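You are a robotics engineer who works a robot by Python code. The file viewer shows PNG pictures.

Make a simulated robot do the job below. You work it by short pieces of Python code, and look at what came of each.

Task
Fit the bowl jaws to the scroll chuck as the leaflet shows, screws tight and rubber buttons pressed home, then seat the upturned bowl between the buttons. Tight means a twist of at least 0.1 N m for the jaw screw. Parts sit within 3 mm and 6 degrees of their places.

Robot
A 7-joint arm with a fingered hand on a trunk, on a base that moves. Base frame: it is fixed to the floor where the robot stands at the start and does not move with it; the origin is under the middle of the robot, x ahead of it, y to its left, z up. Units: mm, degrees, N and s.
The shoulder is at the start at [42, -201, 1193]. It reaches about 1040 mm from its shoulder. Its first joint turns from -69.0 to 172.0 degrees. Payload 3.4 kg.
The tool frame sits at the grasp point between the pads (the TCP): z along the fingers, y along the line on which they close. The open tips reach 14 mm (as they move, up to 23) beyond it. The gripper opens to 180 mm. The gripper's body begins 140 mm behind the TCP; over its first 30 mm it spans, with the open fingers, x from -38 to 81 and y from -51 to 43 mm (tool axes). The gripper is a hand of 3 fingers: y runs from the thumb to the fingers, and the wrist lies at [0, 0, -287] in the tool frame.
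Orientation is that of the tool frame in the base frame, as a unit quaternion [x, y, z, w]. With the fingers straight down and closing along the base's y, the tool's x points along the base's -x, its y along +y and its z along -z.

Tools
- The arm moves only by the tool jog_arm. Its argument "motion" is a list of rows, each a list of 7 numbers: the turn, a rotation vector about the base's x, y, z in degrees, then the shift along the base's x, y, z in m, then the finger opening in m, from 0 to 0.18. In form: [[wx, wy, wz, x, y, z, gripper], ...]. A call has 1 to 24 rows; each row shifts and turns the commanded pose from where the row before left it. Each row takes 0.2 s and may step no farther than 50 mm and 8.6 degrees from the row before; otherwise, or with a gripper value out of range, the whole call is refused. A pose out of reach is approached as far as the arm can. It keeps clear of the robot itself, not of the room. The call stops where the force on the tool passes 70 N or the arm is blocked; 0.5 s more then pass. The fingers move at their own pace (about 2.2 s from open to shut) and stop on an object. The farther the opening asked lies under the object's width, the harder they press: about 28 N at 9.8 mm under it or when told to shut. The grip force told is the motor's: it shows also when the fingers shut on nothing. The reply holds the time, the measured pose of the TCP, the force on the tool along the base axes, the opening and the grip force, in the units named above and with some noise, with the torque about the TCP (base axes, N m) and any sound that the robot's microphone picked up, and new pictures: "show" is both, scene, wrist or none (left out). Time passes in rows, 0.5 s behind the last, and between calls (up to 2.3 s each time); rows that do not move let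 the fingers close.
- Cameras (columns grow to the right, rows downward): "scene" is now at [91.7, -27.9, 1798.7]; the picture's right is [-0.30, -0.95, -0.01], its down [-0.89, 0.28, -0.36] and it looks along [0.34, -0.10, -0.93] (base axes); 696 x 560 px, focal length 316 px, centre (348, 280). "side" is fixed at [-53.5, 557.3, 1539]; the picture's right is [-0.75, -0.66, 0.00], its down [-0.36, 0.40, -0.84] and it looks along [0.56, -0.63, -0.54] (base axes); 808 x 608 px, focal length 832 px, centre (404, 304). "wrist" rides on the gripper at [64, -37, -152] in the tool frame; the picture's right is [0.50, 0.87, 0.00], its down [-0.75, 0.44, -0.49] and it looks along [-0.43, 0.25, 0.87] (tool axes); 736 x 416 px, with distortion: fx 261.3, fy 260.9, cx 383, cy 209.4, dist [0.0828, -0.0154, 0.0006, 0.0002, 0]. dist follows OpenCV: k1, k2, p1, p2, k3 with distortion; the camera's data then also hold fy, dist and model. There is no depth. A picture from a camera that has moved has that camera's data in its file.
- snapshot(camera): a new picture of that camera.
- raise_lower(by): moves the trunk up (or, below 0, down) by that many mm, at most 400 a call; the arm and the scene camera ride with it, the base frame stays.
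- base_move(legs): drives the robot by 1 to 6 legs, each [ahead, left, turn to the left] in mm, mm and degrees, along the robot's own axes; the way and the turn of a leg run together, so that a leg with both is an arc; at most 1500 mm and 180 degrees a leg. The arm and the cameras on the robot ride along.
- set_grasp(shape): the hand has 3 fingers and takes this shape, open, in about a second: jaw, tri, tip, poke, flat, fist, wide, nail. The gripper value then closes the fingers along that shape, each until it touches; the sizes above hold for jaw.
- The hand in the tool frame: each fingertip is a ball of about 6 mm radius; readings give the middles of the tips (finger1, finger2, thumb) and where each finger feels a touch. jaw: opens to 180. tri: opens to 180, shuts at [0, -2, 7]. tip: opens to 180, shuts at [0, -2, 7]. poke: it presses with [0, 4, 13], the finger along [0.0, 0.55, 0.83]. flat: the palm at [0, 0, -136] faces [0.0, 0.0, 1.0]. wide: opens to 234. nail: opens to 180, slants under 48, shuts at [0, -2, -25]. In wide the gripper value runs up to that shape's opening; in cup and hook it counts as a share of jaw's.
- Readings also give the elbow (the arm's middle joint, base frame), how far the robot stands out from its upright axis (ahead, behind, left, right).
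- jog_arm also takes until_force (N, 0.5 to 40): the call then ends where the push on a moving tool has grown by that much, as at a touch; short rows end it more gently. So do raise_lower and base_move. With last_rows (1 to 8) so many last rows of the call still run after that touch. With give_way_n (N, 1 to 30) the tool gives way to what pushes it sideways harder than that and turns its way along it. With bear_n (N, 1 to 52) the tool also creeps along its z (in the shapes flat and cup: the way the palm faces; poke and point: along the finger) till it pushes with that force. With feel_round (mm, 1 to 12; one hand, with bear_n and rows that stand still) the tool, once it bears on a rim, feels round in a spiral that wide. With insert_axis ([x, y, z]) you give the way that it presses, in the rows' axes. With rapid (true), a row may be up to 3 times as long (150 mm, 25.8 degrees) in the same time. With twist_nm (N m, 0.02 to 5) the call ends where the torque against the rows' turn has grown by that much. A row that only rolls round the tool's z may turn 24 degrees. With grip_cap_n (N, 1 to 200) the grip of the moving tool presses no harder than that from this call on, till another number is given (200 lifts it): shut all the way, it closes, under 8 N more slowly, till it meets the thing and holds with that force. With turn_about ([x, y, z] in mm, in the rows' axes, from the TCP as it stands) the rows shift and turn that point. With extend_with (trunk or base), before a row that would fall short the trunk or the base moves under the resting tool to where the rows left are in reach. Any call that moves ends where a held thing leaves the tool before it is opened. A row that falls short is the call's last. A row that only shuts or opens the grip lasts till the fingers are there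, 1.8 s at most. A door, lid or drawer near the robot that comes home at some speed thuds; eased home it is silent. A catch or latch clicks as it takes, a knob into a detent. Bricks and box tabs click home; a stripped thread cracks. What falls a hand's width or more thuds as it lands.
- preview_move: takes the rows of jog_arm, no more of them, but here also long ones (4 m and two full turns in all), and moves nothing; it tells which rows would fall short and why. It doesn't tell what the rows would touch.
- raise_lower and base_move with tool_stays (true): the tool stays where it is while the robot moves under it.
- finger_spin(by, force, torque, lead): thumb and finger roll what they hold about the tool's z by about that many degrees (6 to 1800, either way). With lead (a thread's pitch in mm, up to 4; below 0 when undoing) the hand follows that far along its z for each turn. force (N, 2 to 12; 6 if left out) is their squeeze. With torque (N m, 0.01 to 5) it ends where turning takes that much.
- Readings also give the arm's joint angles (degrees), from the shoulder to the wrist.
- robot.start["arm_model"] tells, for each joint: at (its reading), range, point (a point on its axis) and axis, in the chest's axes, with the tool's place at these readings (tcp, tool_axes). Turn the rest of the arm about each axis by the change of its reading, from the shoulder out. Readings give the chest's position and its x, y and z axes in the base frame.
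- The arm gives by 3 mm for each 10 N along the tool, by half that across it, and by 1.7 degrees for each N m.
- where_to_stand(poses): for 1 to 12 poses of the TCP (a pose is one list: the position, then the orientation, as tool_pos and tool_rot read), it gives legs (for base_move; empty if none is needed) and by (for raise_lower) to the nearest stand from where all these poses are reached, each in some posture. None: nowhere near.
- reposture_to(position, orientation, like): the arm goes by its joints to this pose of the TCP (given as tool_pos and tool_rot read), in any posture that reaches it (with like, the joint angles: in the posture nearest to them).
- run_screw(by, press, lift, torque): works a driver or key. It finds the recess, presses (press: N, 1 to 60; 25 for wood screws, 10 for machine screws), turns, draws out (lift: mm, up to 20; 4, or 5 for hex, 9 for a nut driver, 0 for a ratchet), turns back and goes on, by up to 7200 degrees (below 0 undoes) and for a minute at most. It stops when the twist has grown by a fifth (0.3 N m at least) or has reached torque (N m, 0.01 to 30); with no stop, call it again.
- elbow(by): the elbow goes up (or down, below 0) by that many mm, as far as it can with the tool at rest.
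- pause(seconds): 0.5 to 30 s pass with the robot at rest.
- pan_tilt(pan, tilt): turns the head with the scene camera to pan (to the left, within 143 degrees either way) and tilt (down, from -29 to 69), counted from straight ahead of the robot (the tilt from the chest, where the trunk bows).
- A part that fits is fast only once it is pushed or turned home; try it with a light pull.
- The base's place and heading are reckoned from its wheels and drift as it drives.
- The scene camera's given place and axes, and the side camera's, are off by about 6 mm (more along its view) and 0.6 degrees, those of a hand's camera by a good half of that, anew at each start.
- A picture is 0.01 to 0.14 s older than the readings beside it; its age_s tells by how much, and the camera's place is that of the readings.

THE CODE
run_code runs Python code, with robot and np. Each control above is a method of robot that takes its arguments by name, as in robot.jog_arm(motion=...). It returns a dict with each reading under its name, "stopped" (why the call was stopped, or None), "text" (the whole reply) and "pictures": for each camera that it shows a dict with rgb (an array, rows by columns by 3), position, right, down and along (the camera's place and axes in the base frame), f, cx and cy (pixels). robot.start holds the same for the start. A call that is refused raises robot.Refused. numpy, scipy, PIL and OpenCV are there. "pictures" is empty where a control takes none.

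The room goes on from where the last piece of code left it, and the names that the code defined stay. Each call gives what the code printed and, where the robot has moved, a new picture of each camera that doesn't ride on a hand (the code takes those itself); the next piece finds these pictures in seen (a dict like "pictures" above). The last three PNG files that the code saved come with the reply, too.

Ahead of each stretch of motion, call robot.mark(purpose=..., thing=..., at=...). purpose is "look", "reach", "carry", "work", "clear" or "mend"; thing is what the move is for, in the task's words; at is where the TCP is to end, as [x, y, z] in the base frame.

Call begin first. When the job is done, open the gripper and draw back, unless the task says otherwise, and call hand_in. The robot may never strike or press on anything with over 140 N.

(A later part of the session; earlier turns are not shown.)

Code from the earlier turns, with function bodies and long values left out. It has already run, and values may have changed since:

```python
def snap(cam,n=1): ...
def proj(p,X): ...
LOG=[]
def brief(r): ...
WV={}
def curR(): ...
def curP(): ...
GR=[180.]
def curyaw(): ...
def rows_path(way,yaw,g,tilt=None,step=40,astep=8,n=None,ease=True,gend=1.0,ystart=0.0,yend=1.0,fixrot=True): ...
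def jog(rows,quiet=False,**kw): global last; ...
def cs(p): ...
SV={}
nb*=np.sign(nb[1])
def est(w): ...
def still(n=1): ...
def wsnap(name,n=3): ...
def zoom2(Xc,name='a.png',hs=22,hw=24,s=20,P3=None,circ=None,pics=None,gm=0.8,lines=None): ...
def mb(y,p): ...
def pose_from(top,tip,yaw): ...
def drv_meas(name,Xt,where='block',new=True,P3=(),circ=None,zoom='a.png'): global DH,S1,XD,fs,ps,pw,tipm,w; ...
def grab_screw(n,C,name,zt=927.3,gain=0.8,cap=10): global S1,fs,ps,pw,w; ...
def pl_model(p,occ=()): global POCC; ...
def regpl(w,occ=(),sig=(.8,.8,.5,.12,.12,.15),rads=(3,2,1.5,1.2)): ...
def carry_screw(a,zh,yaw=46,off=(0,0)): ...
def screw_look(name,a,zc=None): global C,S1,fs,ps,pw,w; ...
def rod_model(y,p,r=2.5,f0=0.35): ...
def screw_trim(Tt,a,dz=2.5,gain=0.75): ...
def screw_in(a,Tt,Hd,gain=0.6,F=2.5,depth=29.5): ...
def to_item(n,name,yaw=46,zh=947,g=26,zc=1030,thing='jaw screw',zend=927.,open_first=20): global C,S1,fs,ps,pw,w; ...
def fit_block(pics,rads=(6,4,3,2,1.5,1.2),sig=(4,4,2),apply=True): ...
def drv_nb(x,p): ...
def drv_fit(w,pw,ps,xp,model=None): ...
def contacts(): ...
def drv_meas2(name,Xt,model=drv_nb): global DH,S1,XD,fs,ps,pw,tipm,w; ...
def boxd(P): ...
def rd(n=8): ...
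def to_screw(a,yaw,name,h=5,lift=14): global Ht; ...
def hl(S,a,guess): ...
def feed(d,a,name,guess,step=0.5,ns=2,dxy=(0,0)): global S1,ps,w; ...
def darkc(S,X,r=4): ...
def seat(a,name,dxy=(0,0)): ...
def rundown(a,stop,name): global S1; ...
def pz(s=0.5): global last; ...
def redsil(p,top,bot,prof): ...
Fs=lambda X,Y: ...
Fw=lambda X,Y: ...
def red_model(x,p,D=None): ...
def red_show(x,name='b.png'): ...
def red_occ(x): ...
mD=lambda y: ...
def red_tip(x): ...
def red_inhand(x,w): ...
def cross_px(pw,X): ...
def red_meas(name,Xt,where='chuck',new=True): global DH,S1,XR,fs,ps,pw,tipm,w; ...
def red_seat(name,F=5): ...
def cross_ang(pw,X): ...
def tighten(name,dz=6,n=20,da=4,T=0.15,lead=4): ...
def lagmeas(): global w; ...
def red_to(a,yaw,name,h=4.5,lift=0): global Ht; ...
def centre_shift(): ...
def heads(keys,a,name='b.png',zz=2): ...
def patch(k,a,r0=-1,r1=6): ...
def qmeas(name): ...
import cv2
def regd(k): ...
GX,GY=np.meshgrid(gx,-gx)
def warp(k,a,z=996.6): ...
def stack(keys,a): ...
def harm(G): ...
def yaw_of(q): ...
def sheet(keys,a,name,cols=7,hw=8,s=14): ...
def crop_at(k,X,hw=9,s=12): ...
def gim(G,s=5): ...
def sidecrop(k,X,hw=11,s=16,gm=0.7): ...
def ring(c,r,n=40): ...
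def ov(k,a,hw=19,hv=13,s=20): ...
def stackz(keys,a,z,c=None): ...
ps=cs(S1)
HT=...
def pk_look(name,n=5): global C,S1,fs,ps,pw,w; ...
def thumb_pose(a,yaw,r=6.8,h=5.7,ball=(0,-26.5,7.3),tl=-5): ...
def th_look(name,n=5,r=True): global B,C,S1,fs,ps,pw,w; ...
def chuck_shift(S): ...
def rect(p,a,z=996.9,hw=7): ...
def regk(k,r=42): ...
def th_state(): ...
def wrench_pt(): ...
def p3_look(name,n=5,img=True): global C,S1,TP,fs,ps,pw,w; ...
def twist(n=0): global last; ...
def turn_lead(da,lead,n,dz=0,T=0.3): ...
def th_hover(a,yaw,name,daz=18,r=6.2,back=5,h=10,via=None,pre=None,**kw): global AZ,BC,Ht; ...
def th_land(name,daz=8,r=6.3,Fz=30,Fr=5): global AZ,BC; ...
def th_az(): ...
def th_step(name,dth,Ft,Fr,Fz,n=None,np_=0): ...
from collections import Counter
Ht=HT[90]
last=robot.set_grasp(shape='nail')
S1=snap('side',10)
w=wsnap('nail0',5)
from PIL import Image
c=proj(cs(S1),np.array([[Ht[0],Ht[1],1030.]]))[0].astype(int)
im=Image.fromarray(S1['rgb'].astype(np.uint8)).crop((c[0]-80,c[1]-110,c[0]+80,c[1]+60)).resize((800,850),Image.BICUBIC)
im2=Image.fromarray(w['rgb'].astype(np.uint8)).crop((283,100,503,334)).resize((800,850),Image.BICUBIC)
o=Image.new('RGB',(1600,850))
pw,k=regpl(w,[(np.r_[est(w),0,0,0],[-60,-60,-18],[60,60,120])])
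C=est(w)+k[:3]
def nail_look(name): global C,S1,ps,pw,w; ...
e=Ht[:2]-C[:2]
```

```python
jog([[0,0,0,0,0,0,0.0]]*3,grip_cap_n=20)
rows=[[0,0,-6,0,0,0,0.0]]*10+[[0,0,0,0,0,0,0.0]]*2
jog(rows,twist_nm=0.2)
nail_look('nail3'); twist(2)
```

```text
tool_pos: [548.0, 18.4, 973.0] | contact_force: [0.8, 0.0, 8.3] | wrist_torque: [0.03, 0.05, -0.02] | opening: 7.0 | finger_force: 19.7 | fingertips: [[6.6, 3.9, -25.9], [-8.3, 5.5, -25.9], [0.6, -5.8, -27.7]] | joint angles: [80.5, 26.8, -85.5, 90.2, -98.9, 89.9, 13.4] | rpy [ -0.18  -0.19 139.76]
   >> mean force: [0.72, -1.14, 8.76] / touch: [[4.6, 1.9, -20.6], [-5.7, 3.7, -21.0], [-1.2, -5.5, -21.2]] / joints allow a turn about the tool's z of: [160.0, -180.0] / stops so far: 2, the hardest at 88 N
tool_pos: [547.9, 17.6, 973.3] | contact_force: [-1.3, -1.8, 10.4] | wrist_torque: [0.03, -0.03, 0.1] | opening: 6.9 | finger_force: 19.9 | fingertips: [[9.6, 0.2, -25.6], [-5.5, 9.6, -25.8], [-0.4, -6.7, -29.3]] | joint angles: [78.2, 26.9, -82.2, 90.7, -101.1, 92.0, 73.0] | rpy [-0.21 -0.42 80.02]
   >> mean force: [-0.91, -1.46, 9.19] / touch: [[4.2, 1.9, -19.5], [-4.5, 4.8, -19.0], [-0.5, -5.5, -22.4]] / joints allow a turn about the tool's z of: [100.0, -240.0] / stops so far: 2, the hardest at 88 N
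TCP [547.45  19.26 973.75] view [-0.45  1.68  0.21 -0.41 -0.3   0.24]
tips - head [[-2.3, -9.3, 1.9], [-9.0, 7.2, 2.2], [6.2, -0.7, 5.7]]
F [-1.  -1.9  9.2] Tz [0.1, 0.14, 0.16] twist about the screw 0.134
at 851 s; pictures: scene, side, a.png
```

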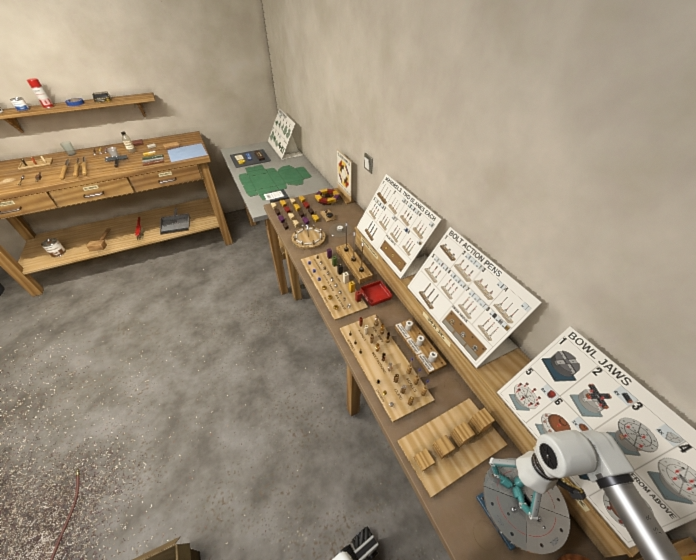

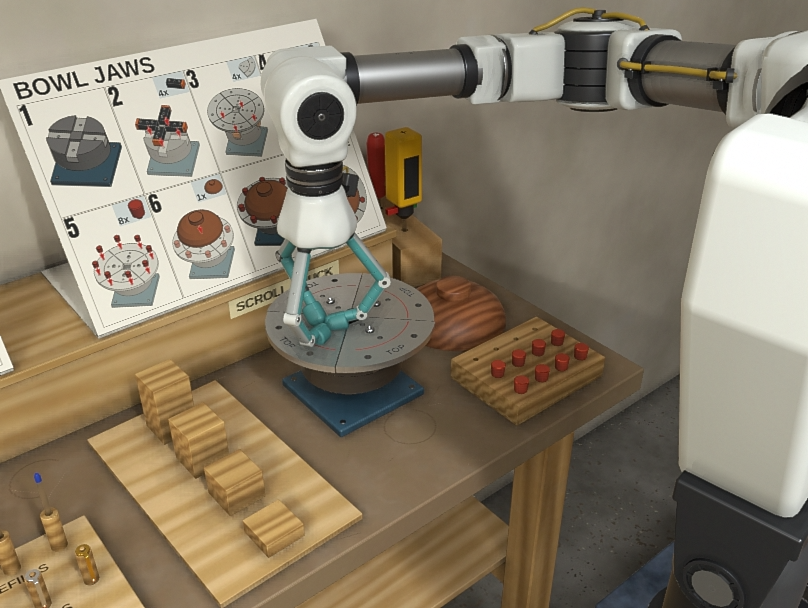

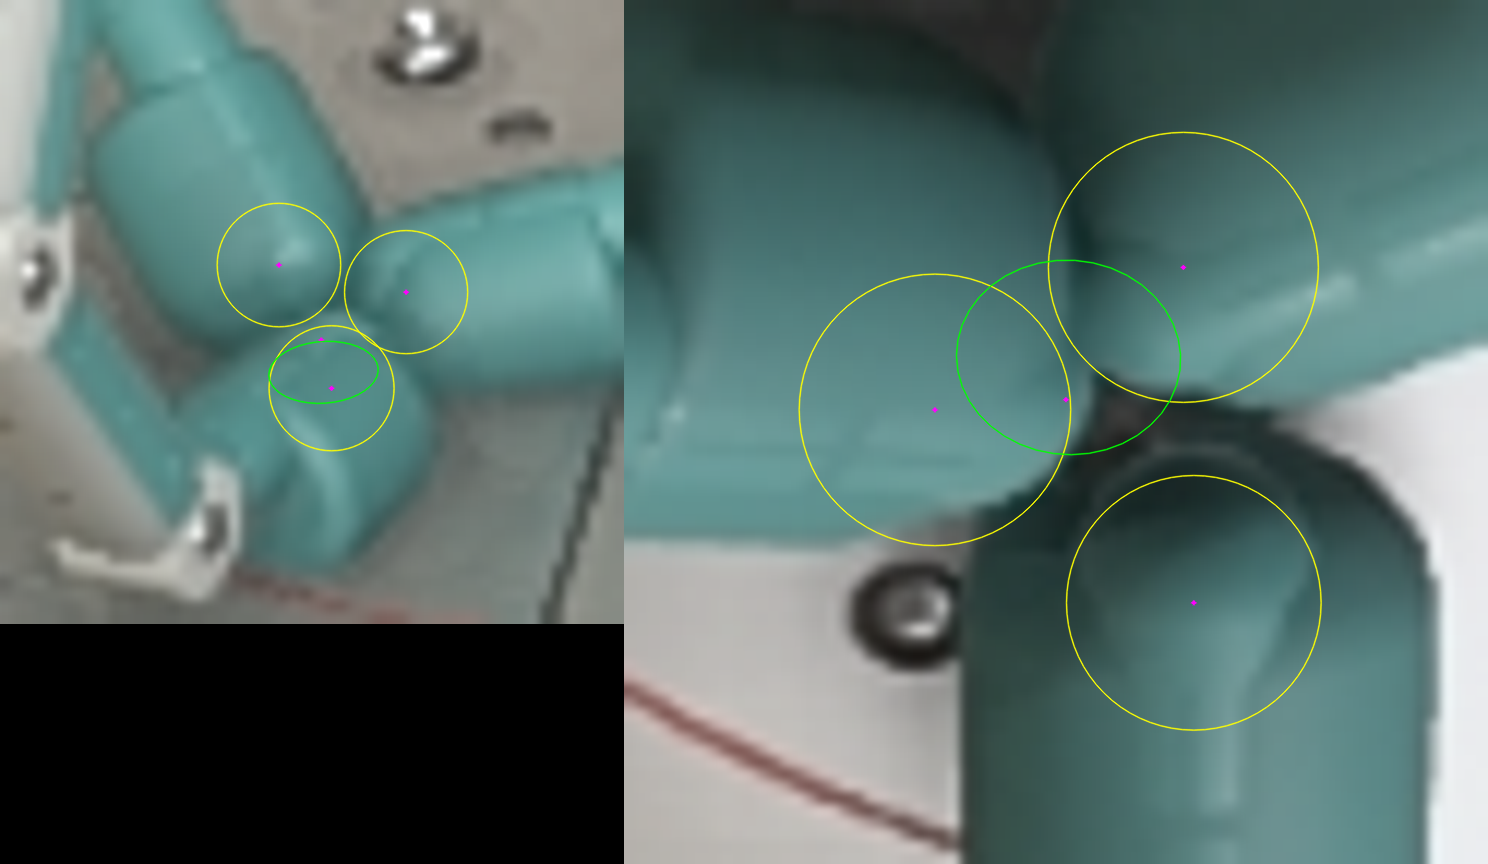

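```python
rows=[[0,0,0,0,0,-0.0008,0.0]]+[[0,0,-6,0,0,0,0.0]]*7+[[0,0,0,0,0,0,0.0]]*2
jog(rows,twist_nm=0.14,grip_cap_n=27)
nail_look('nail4'); twist(2)
```

```text
tool_pos: [545.1, 17.9, 972.5] | contact_force: [-6.3, -3.3, 9.7] | wrist_torque: [0.13, -0.18, 0.06] | opening: 6.3 | finger_force: 27.2 | fingertips: [[5.4, 1.3, -26.7], [-4.9, 10.2, -26.2], [0.2, -5.7, -29.0]] | joint angles: [76.2, 26.6, -79.6, 90.7, -102.8, 93.9, 114.4] | rpy [ 0.07 -0.15 38.07]
   >> mean force: [-6.31, -4.04, 10.64] / touch: [[2.1, 1.2, -23.5], [-2.6, 6.1, -20.0], [-1.0, -4.0, -22.9]] / joints allow a turn about the tool's z of: [60.0, -280.0] / stops so far: 2, the hardest at 88 N
TCP [545.72  17.49 973.07] view [ 0.12 -0.14  0.25 -0.11 -0.18  0.25]
tips - head [[-7.2, -3.9, 2.4], [-4.5, 9.5, 1.9], [1.2, -6.2, 4.7]]
F [-5.6 -2.7 11.1] Tz [0.06, -0.03, 0.0] twist about the screw 0.007
at 854 s; pictures: scene, side, a.png
```

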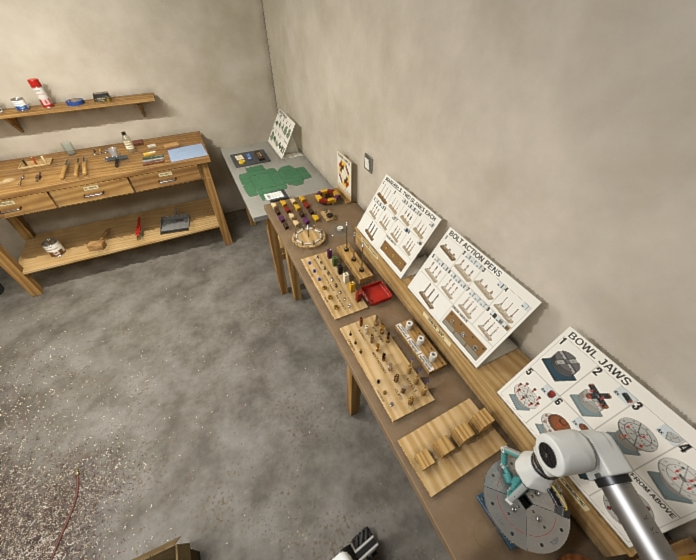

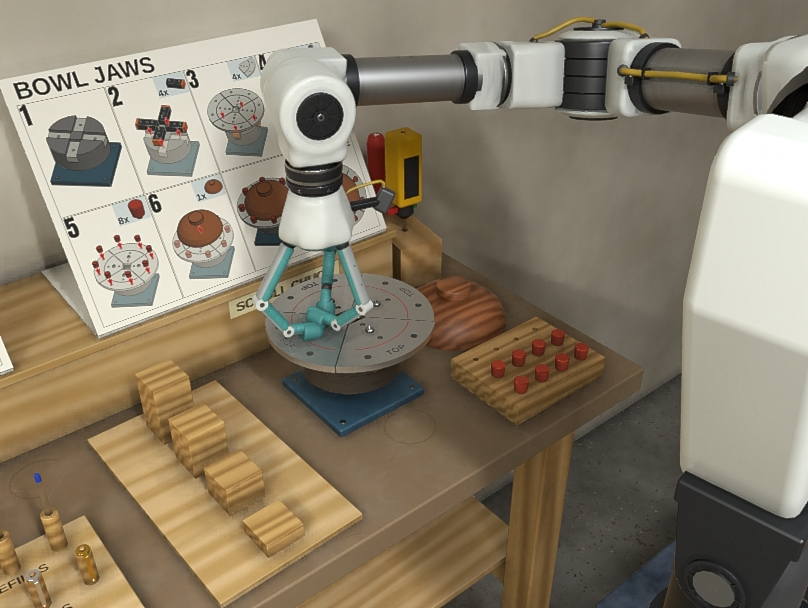

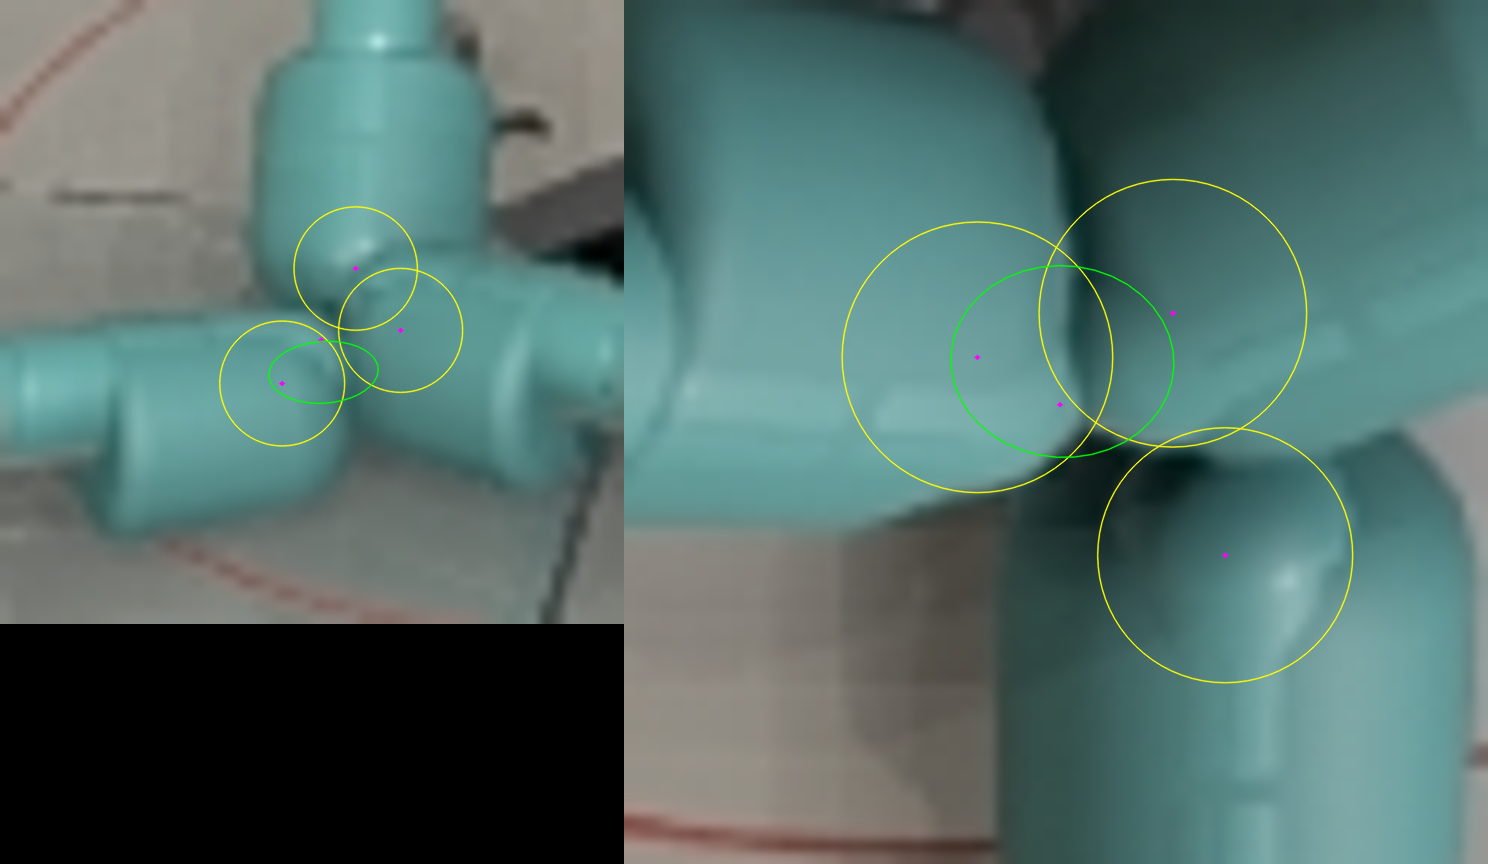

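```python
jog([[0,0,0,0,0,0.002,0.022],[0,0,0,0,0,0.004,0.022]],quiet=True)
Tg=np.r_[Ht[:2]+(curP()-C)[:2],979.0]
jog(rows_path([Tg],140,22,astep=8.3,n=14)+still(1))
nail_look('nail5'); print('cross',harm(rect(pw,90)))
```

```text
tool_pos: [550.2, 20.0, 981.4] | contact_force: [-0.2, 0.2, 0.0] | wrist_torque: [0.01, 0.01, -0.02] | opening: 22.6 | finger_force: 0.0 | fingertips: [[14.8, 8.7, -25.0], [-14.8, 8.5, -25.6], [-0.2, -17.5, -24.4]] | joint angles: [80.4, 26.5, -84.1, 90.0, -99.0, 91.4, 13.0] | rpy [  0.01  -0.36 139.87]
   >> joints allow a turn about the tool's z of: [160.0, -180.0] / stops so far: 2, the hardest at 88 N
TCP [550.29  19.86 981.28] view [-0.15  0.02 -0.42  0.07 -0.01  0.42]
tips - head [[8.3, -15.4, 8.8], [-14.2, 3.8, 9.6], [13.7, 14.3, 8.3]]
cross (np.float64(-6.2), np.float64(0.06))
at 858 s; pictures: scene, side, a.png
```

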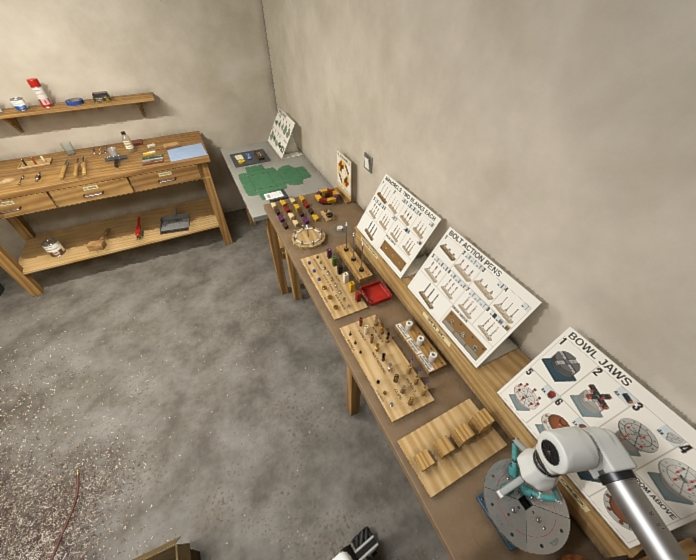

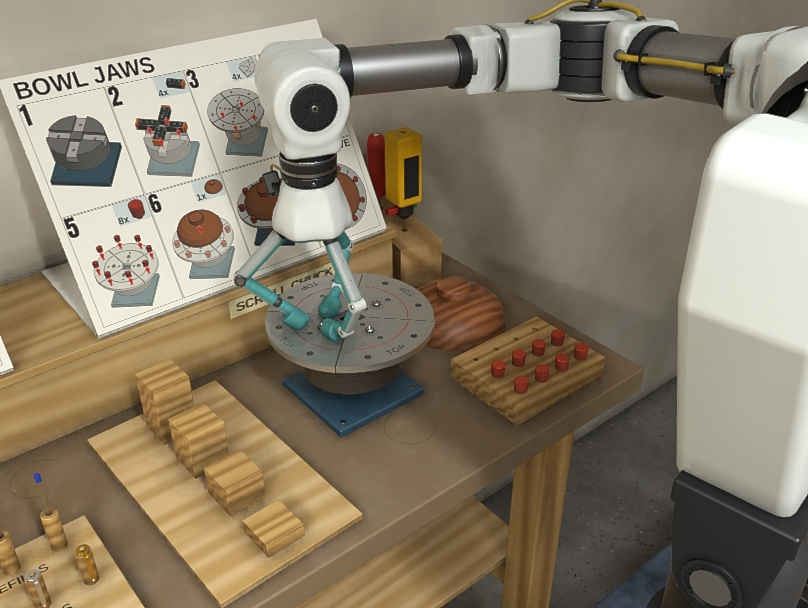

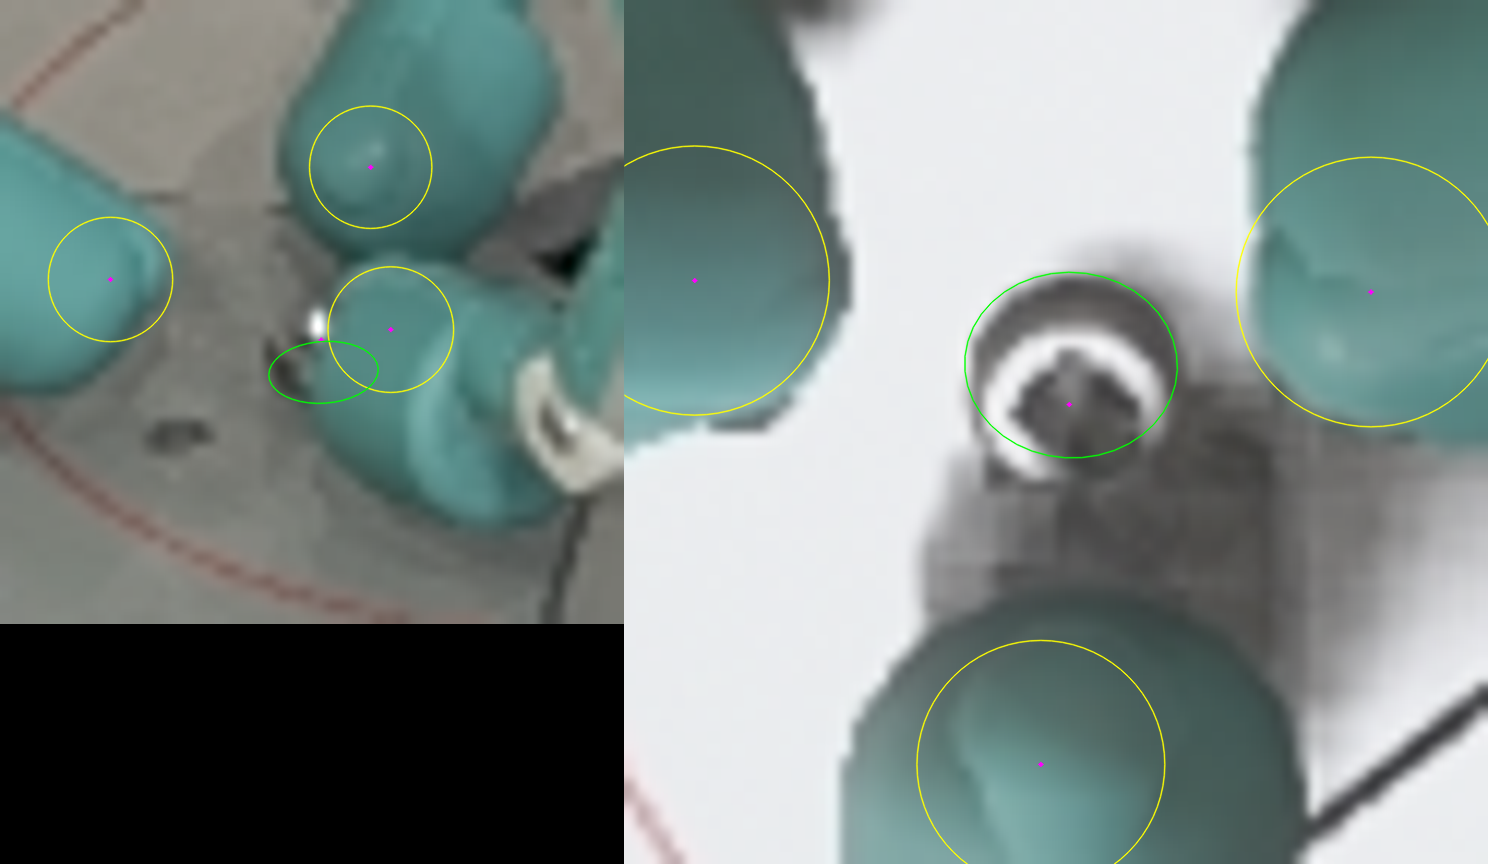

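```python
print([k for k in WV][-14:])
tiles=[]
def cross_of(name,a):
    w_=WV[name]; p,k=regpl(w_,[(np.r_[est(w_),0,0,0],[-60,-60,-18],[60,60,120])]); G=rect(p,a); print(name,a,harm(G)); return G
for nm,a in [('s90h2',90),('s90h3',90),('nail0',90),('nail1',90),('nail5',90),('nail0',0),('nail0',180),('nail0',270)]:
    try:
        G=cross_of(nm,a); tiles.append(cv2.resize(np.clip(G*200,0,255).astype(np.uint8),(380,380),interpolation=cv2.INTER_CUBIC))
    except Exception as e: print(nm,e)
while len(tiles)<8: tiles.append(np.zeros((380,380),np.uint8))
Image.fromarray(np.vstack([np.hstack(tiles[:4]),np.hstack(tiles[4:8])])).save('a.png')
print(GX[0,:3],GX[:3,0],GY[0,:3],GY[:3,0])
```

```text
['n20', 'n21', 's90h2', 's90l2a', 's90l2', 's90m1', 's90m2', 's90h3', 'nail0', 'nail1', 'nail2', 'nail3', 'nail4', 'nail5']
s90h2 90 (np.float64(9.0), np.float64(0.03))
s90h3 90 (np.float64(-13.8), np.float64(0.013))
nail0 90 (np.float64(0.5), np.float64(0.019))
nail1 90 (np.float64(6.3), np.float64(0.022))
nail5 90 (np.float64(-6.2), np.float64(0.06))
nail0 0 (np.float64(-4.7), np.float64(0.056))
nail0 180 (np.float64(27.4), np.float64(0.038))
nail0 270 (np.float64(-15.0), np.float64(0.002))
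[-7.  -6.8 -6.6] [-7. -7. -7.] [7. 7. 7.] [7.  6.8 6.6]
at 858 s; pictures: a.png
```

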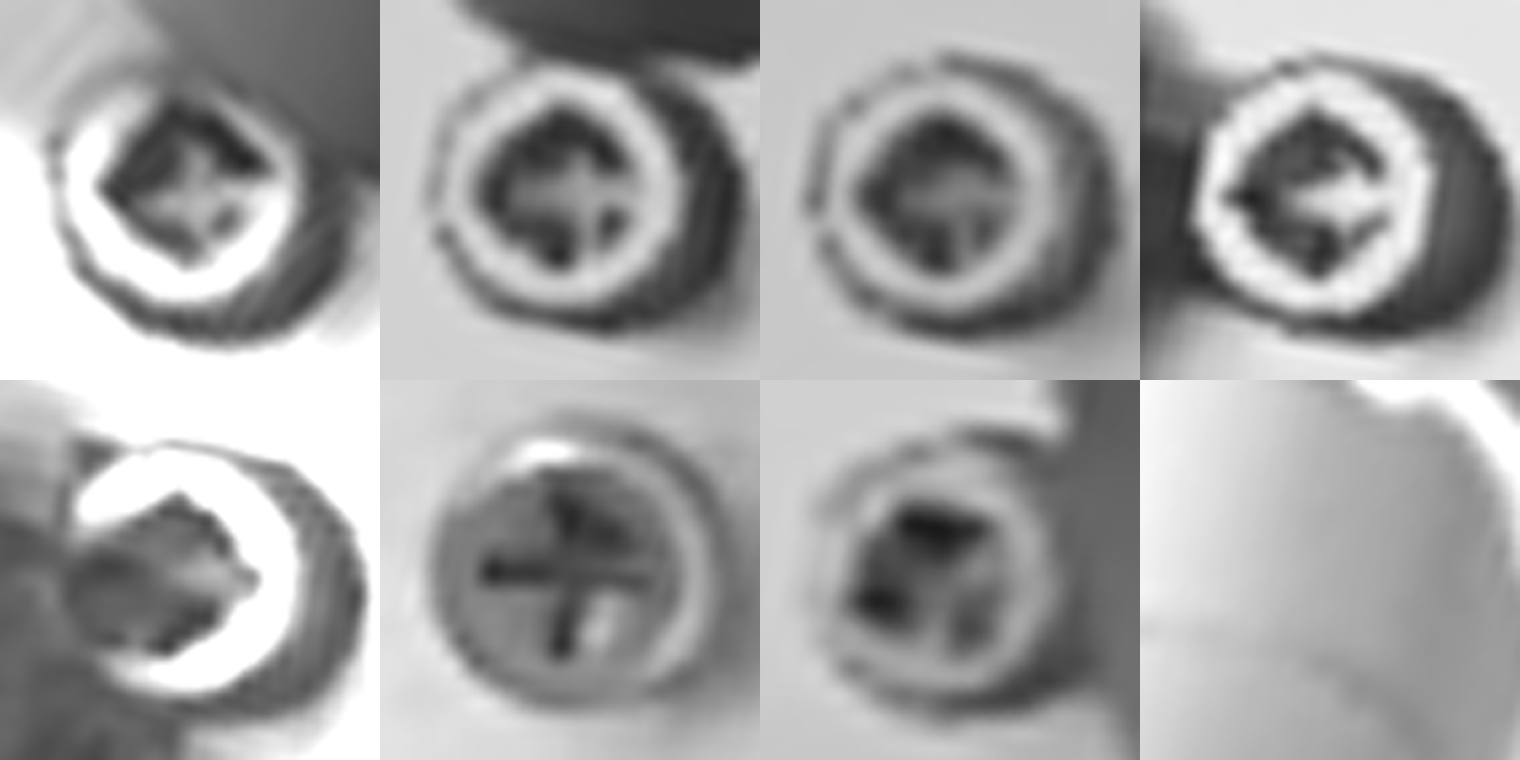

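```python
def nail_go(a,yaw,name,z=980.0,zc=988.0):
    global Ht
    P0=curP(); Ht=HT[a]; off=(curP()-C)*0
    robot.mark(purpose='reach',thing='jaw screw head, with the nails',at=[float(Ht[0]),float(Ht[1]),974.0])
    T=np.r_[Ht[:2],z]; d=T-P0
    way=[np.r_[P0[:2]+d[:2]*0.15,zc],np.r_[P0[:2]+d[:2]*0.85,zc],T] if np.hypot(*d[:2])>10 else [T]
    jog(rows_path(way,yaw,22,step=12,astep=8.3)+still(1),quiet=True)
    nail_look(name); print('cross',harm(rect(pw,a)))
nail_go(180,140,'n180a')
```

```text
TCP [501.74 -15.22 980.17] view [-0.52 -0.94 -0.48  0.48  0.02  0.19]
tips - head [[5.4, -17.7, 7.8], [-17.1, 1.5, 8.2], [10.8, 12.0, 7.3]]
cross (np.float64(27.6), np.float64(0.047))
at 860 s; pictures: scene, side, a.png
```

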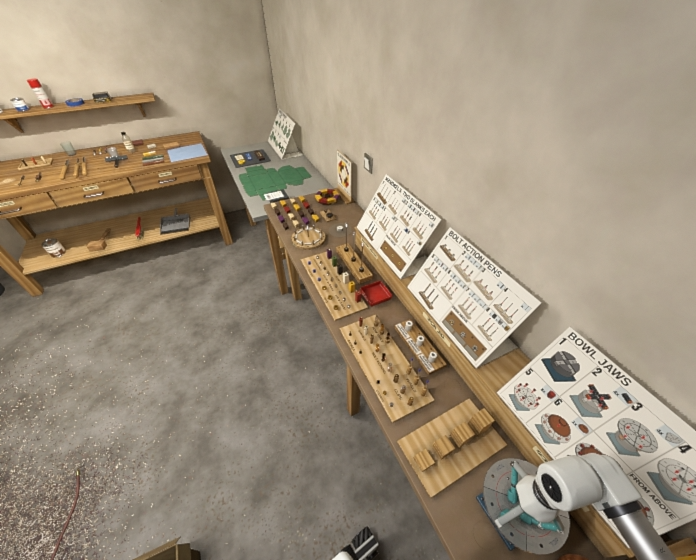

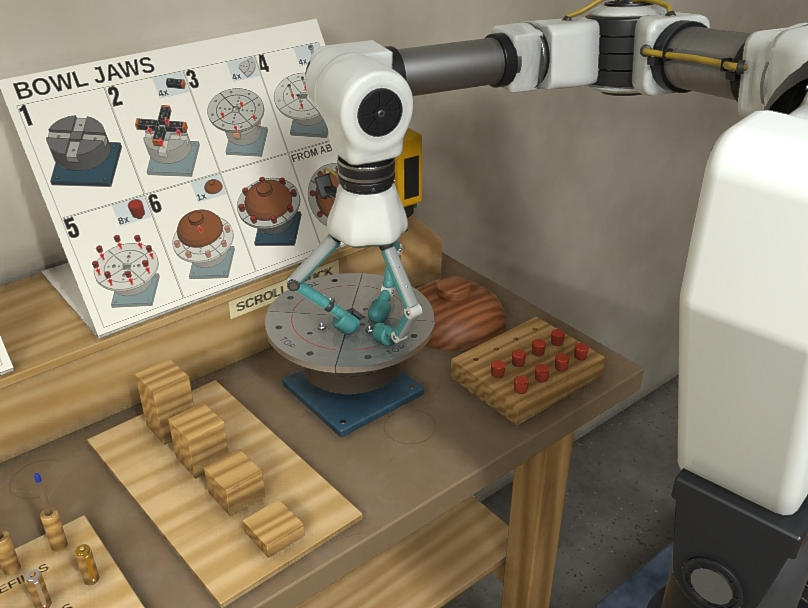

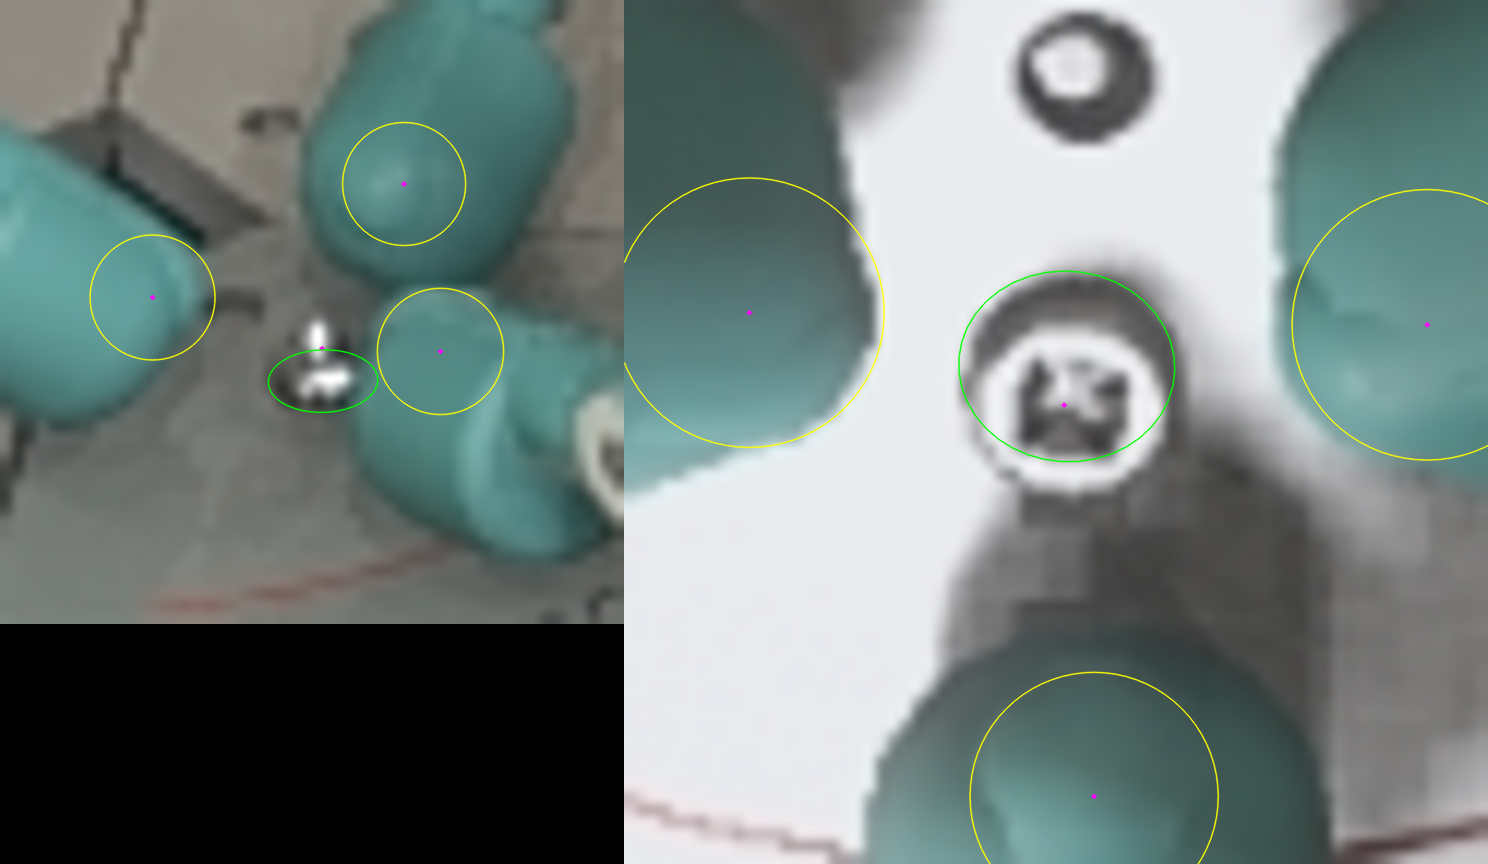

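```python
def nail_grip(cap=22,bear=8,gain=0.8):
    e=Ht[:2]-C[:2]; dz=975.0-C[2]
    robot.mark(purpose='work',thing='jaw screw: tighten with the fingertips',at=[float(Ht[0]),float(Ht[1]),973.0])
    jog([[0,0,0,e[0]*gain/1000,e[1]*gain/1000,dz*.5/1000,0.022],[0,0,0,0,0,dz*.5/1000,0.022]],quiet=True)
    jog([[0,0,0,0,0,0,0.0]]*7,grip_cap_n=9,bear_n=bear,quiet=True)
    nb(last)
    jog([[0,0,0,0,0,0,0.0]]*2,grip_cap_n=cap,quiet=True); nb(last)
def nb(r):
    t=np.array(r['fingertips']); az=np.degrees(np.arctan2(t[:,1],t[:,0]))-[30,150,-90]
    tc=r.get('touch')
    print('yaw %.0f'%curyaw(),'P',r['tool_pos'],'F',r.get('mean force',r['contact_force']),'Tz',r['wrist_torque'][2],'op',r['opening'],r['finger_force'],'lag',az.round(0),'r',np.hypot(t[:,0],t[:,1]).round(1),'z',t[:,2],'touch',tc,r.get('stopped') or '')
def nail_turn(d,n=None,dxy=(0,0),dz=0,**kw):
    n=n or max(1,int(round(abs(d)/8)))
    F=np.array(last.get('mean force',last['contact_force']),float); sh=np.r_[F[:2]/1.5*0.7+dxy,dz]
    jog([[0,0,d/n,*map(float,sh/n/1000),0.0]]*n+[[0,0,0,0,0,0,0.0]]*2,quiet=True,**kw); nb(last)
nail_grip()
for i in range(3): nail_turn(-24)
nail_look('n180b'); twist(2)
```

```text
yaw 140 P [503.4, -14.2, 975.0] F [-1.21, 0.17, 7.96] Tz -0.02 op 7.2 5.0 lag [-4.  4.  1.] r [ 9.  10.6  7.1] z [-24.5 -24.5 -27.6] touch [[3.2, 3.5, -21.3], [-6.4, 3.0, -22.0], [0.2, -4.9, -22.9]] 
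yaw 140 P [503.4, -14.2, 974.9] F [-2.33, -1.16, 8.83] Tz -0.03 op 7.3 11.1 lag [-2.  4.  7.] r [ 8.7 10.2  6.2] z [-25.7 -25.7 -27.1] touch [[2.6, 3.2, -20.9], [-5.1, 3.6, -20.7], [0.4, -4.2, -22.6]] 
yaw 116 P [503.1, -14.1, 974.6] F [-0.07, 1.27, 8.69] Tz 0.05 op 7.2 22.1 lag [-5. -1.  7.] r [9.7 9.8 6.2] z [-25.6 -26.2 -27.1] touch [[5.6, 3.0, -19.6], [-4.5, 2.8, -20.9], [0.4, -4.2, -21.8]] 
yaw 92 P [503.2, -14.2, 974.5] F [2.68, 1.68, 6.67] Tz 0.07 op 7.1 21.6 lag [-11.  -7.   7.] r [ 9.7 10.6  6.2] z [-25.4 -26.1 -27.1] touch [[5.0, 2.8, -21.9], [-3.4, 3.7, -21.4], [-0.1, -4.1, -21.8]] 
yaw 68 P [503.4, -14.4, 974.5] F [0.51, -0.69, 7.45] Tz 0.06 op 6.7 21.9 lag [-13. -12.   2.] r [10.1  9.6  5.8] z [-26.5 -25.7 -27.5] touch [[6.5, 1.6, -21.6], [-2.8, 3.9, -21.8], [0.6, -4.0, -21.6]] 
TCP [503.3  -12.99 973.91] view [ 0.01  1.3  -0.48  0.02 -0.07  0.27]
tips - head [[-4.8, -7.1, 3.1], [-1.6, 9.9, 2.2], [6.9, -1.6, 4.0]]
F [ 0.7 -0.9  7.3] Tz [0.06, 0.09, 0.12] twist about the screw 0.088
at 870 s; pictures: scene, side, a.png
```

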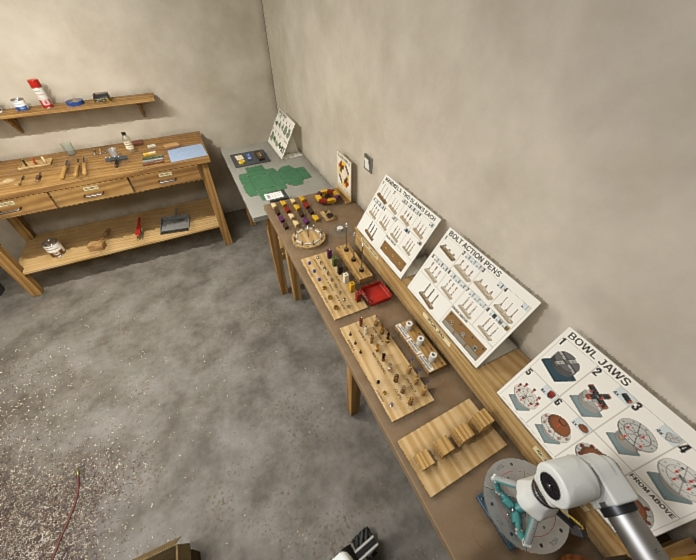

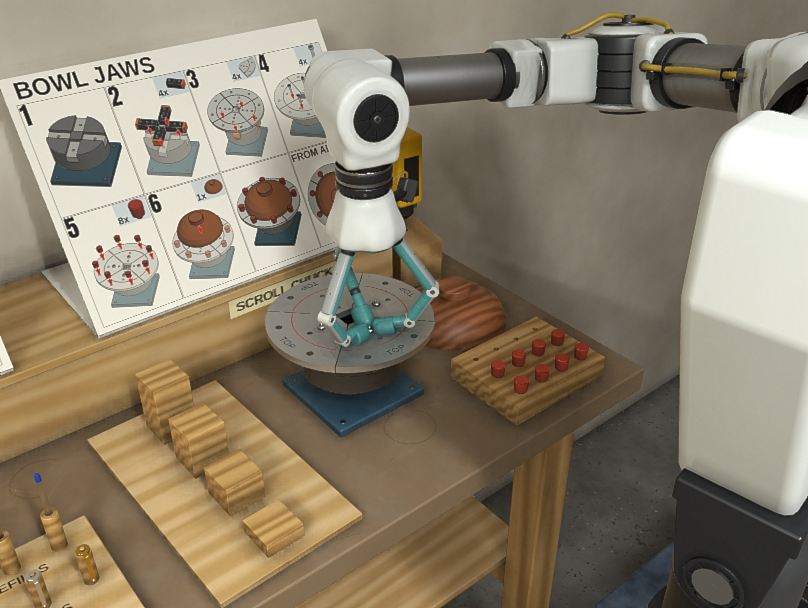

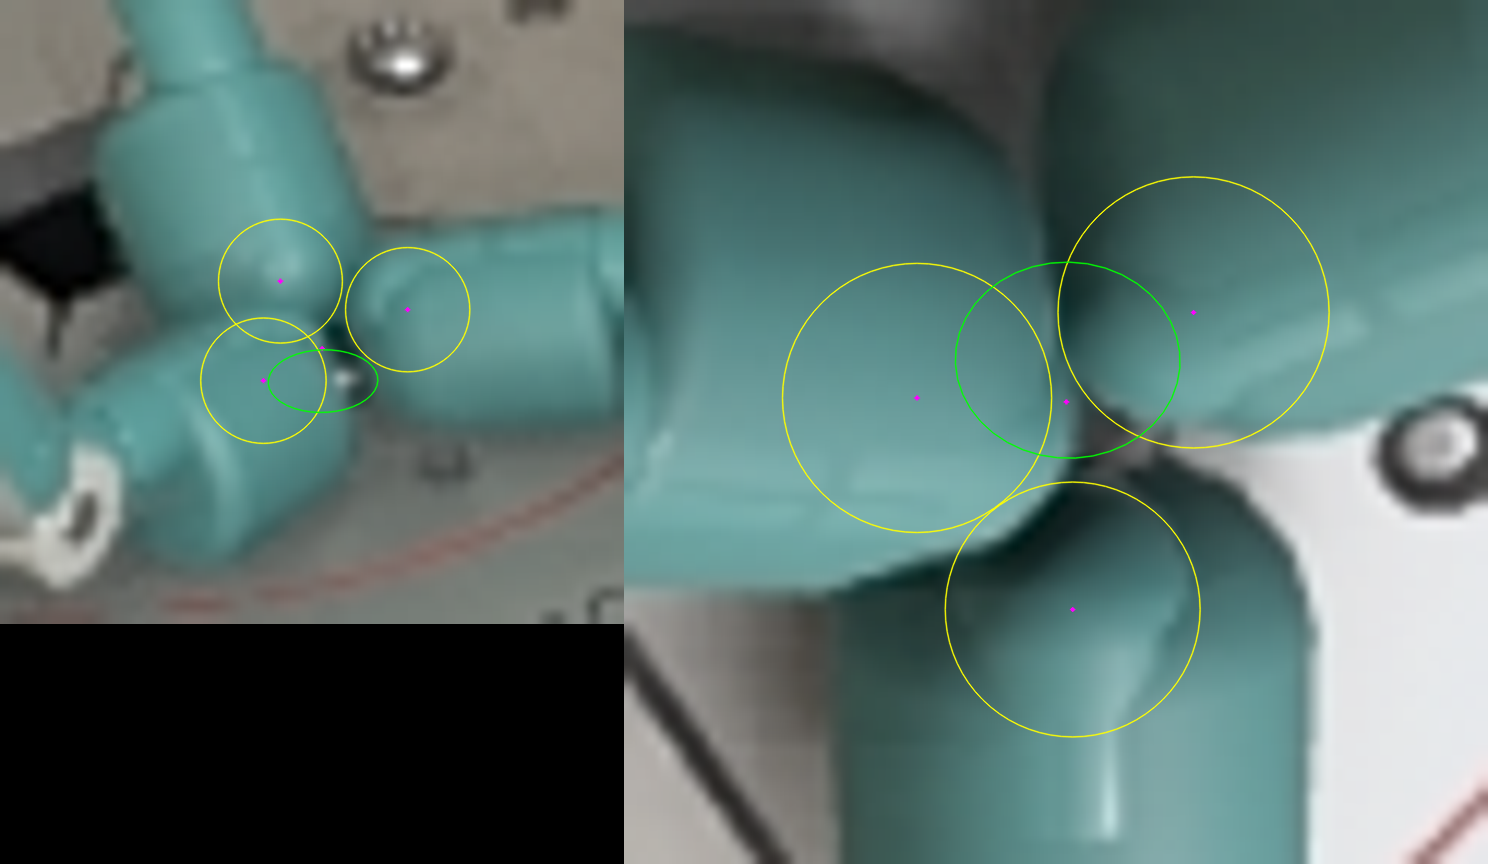

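```python
for i in range(2): nail_turn(-20)
nail_look('n180c'); twist(2)
```

```text
yaw 48 P [503.7, -15.3, 973.7] F [-2.59, -10.33, 6.33] Tz 0.0 op 5.0 4.8 lag [ -20. -318.   -7.] r [8.9 8.4 4.7] z [-25.8 -27.2 -27.4] touch [[4.3, 3.6, -22.0], [-4.2, -1.1, -23.0], None] 
Traceback (most recent call last):
  File "code310", line 1, in <module>
    for i in range(2): nail_turn(-20)
                       ~~~~~~~~~^^^^^
  File "code309", line 15, in nail_turn
    jog([[0,0,d/n,*map(float,sh/n/1000),0.0]]*n+[[0,0,0,0,0,0,0.0]]*2,quiet=True,**kw); nb(last)
    ~~~^^^^^^^^^^^^^^^^^^^^^^^^^^^^^^^^^^^^^^^^^^^^^^^^^^^^^^^^^^^^^^^^^^^^^^^^^^^^^^^
  File "code15", line 39, in jog
    last=robot.jog_arm(motion=part,**kw); GR[0]=part[-1][6]*1000
Refused: row 1 steps farther than a row can; nothing moved
at 871 s; pictures: scene, side
```

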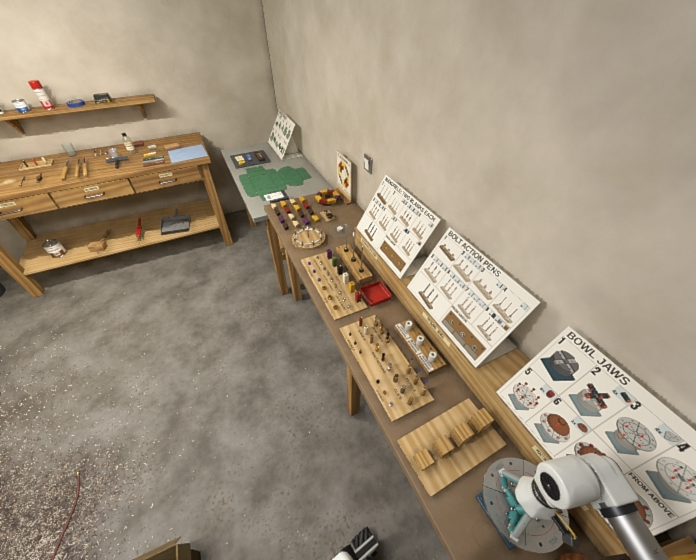

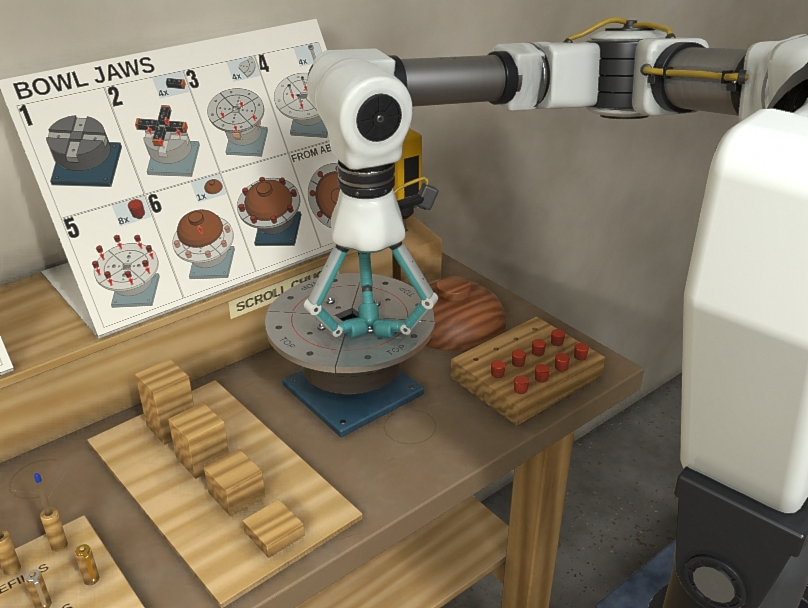

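```python
def nail_back(a,name,yaw=140,z=979.5):
    robot.mark(purpose='work',thing='jaw screw: turn the wrist back for the next stroke',at=[float(Ht[0]),float(Ht[1]),z])
    jog([[0,0,0,0,0,0.003,0.022]],quiet=True)
    Tg=np.r_[HT[a][:2],z]; n=int(np.ceil(abs(yaw-curyaw())/8.0))+2
    jog(rows_path([Tg],yaw,22,astep=8.3)+still(1),quiet=True)
    nail_look(name); G=rect(pw,a); print('cross',harm(G)); return G
G=nail_back(180,'n180d')
```

```text
TCP [501.52 -12.41 979.52] view [-0.81 -1.24 -0.2   0.23 -0.01  0.27]
tips - head [[5.0, -14.7, 7.1], [-17.2, 4.3, 7.4], [10.4, 14.5, 6.9]]
cross (np.float64(-10.0), np.float64(0.018))
at 875 s; pictures: scene, side, a.png
```

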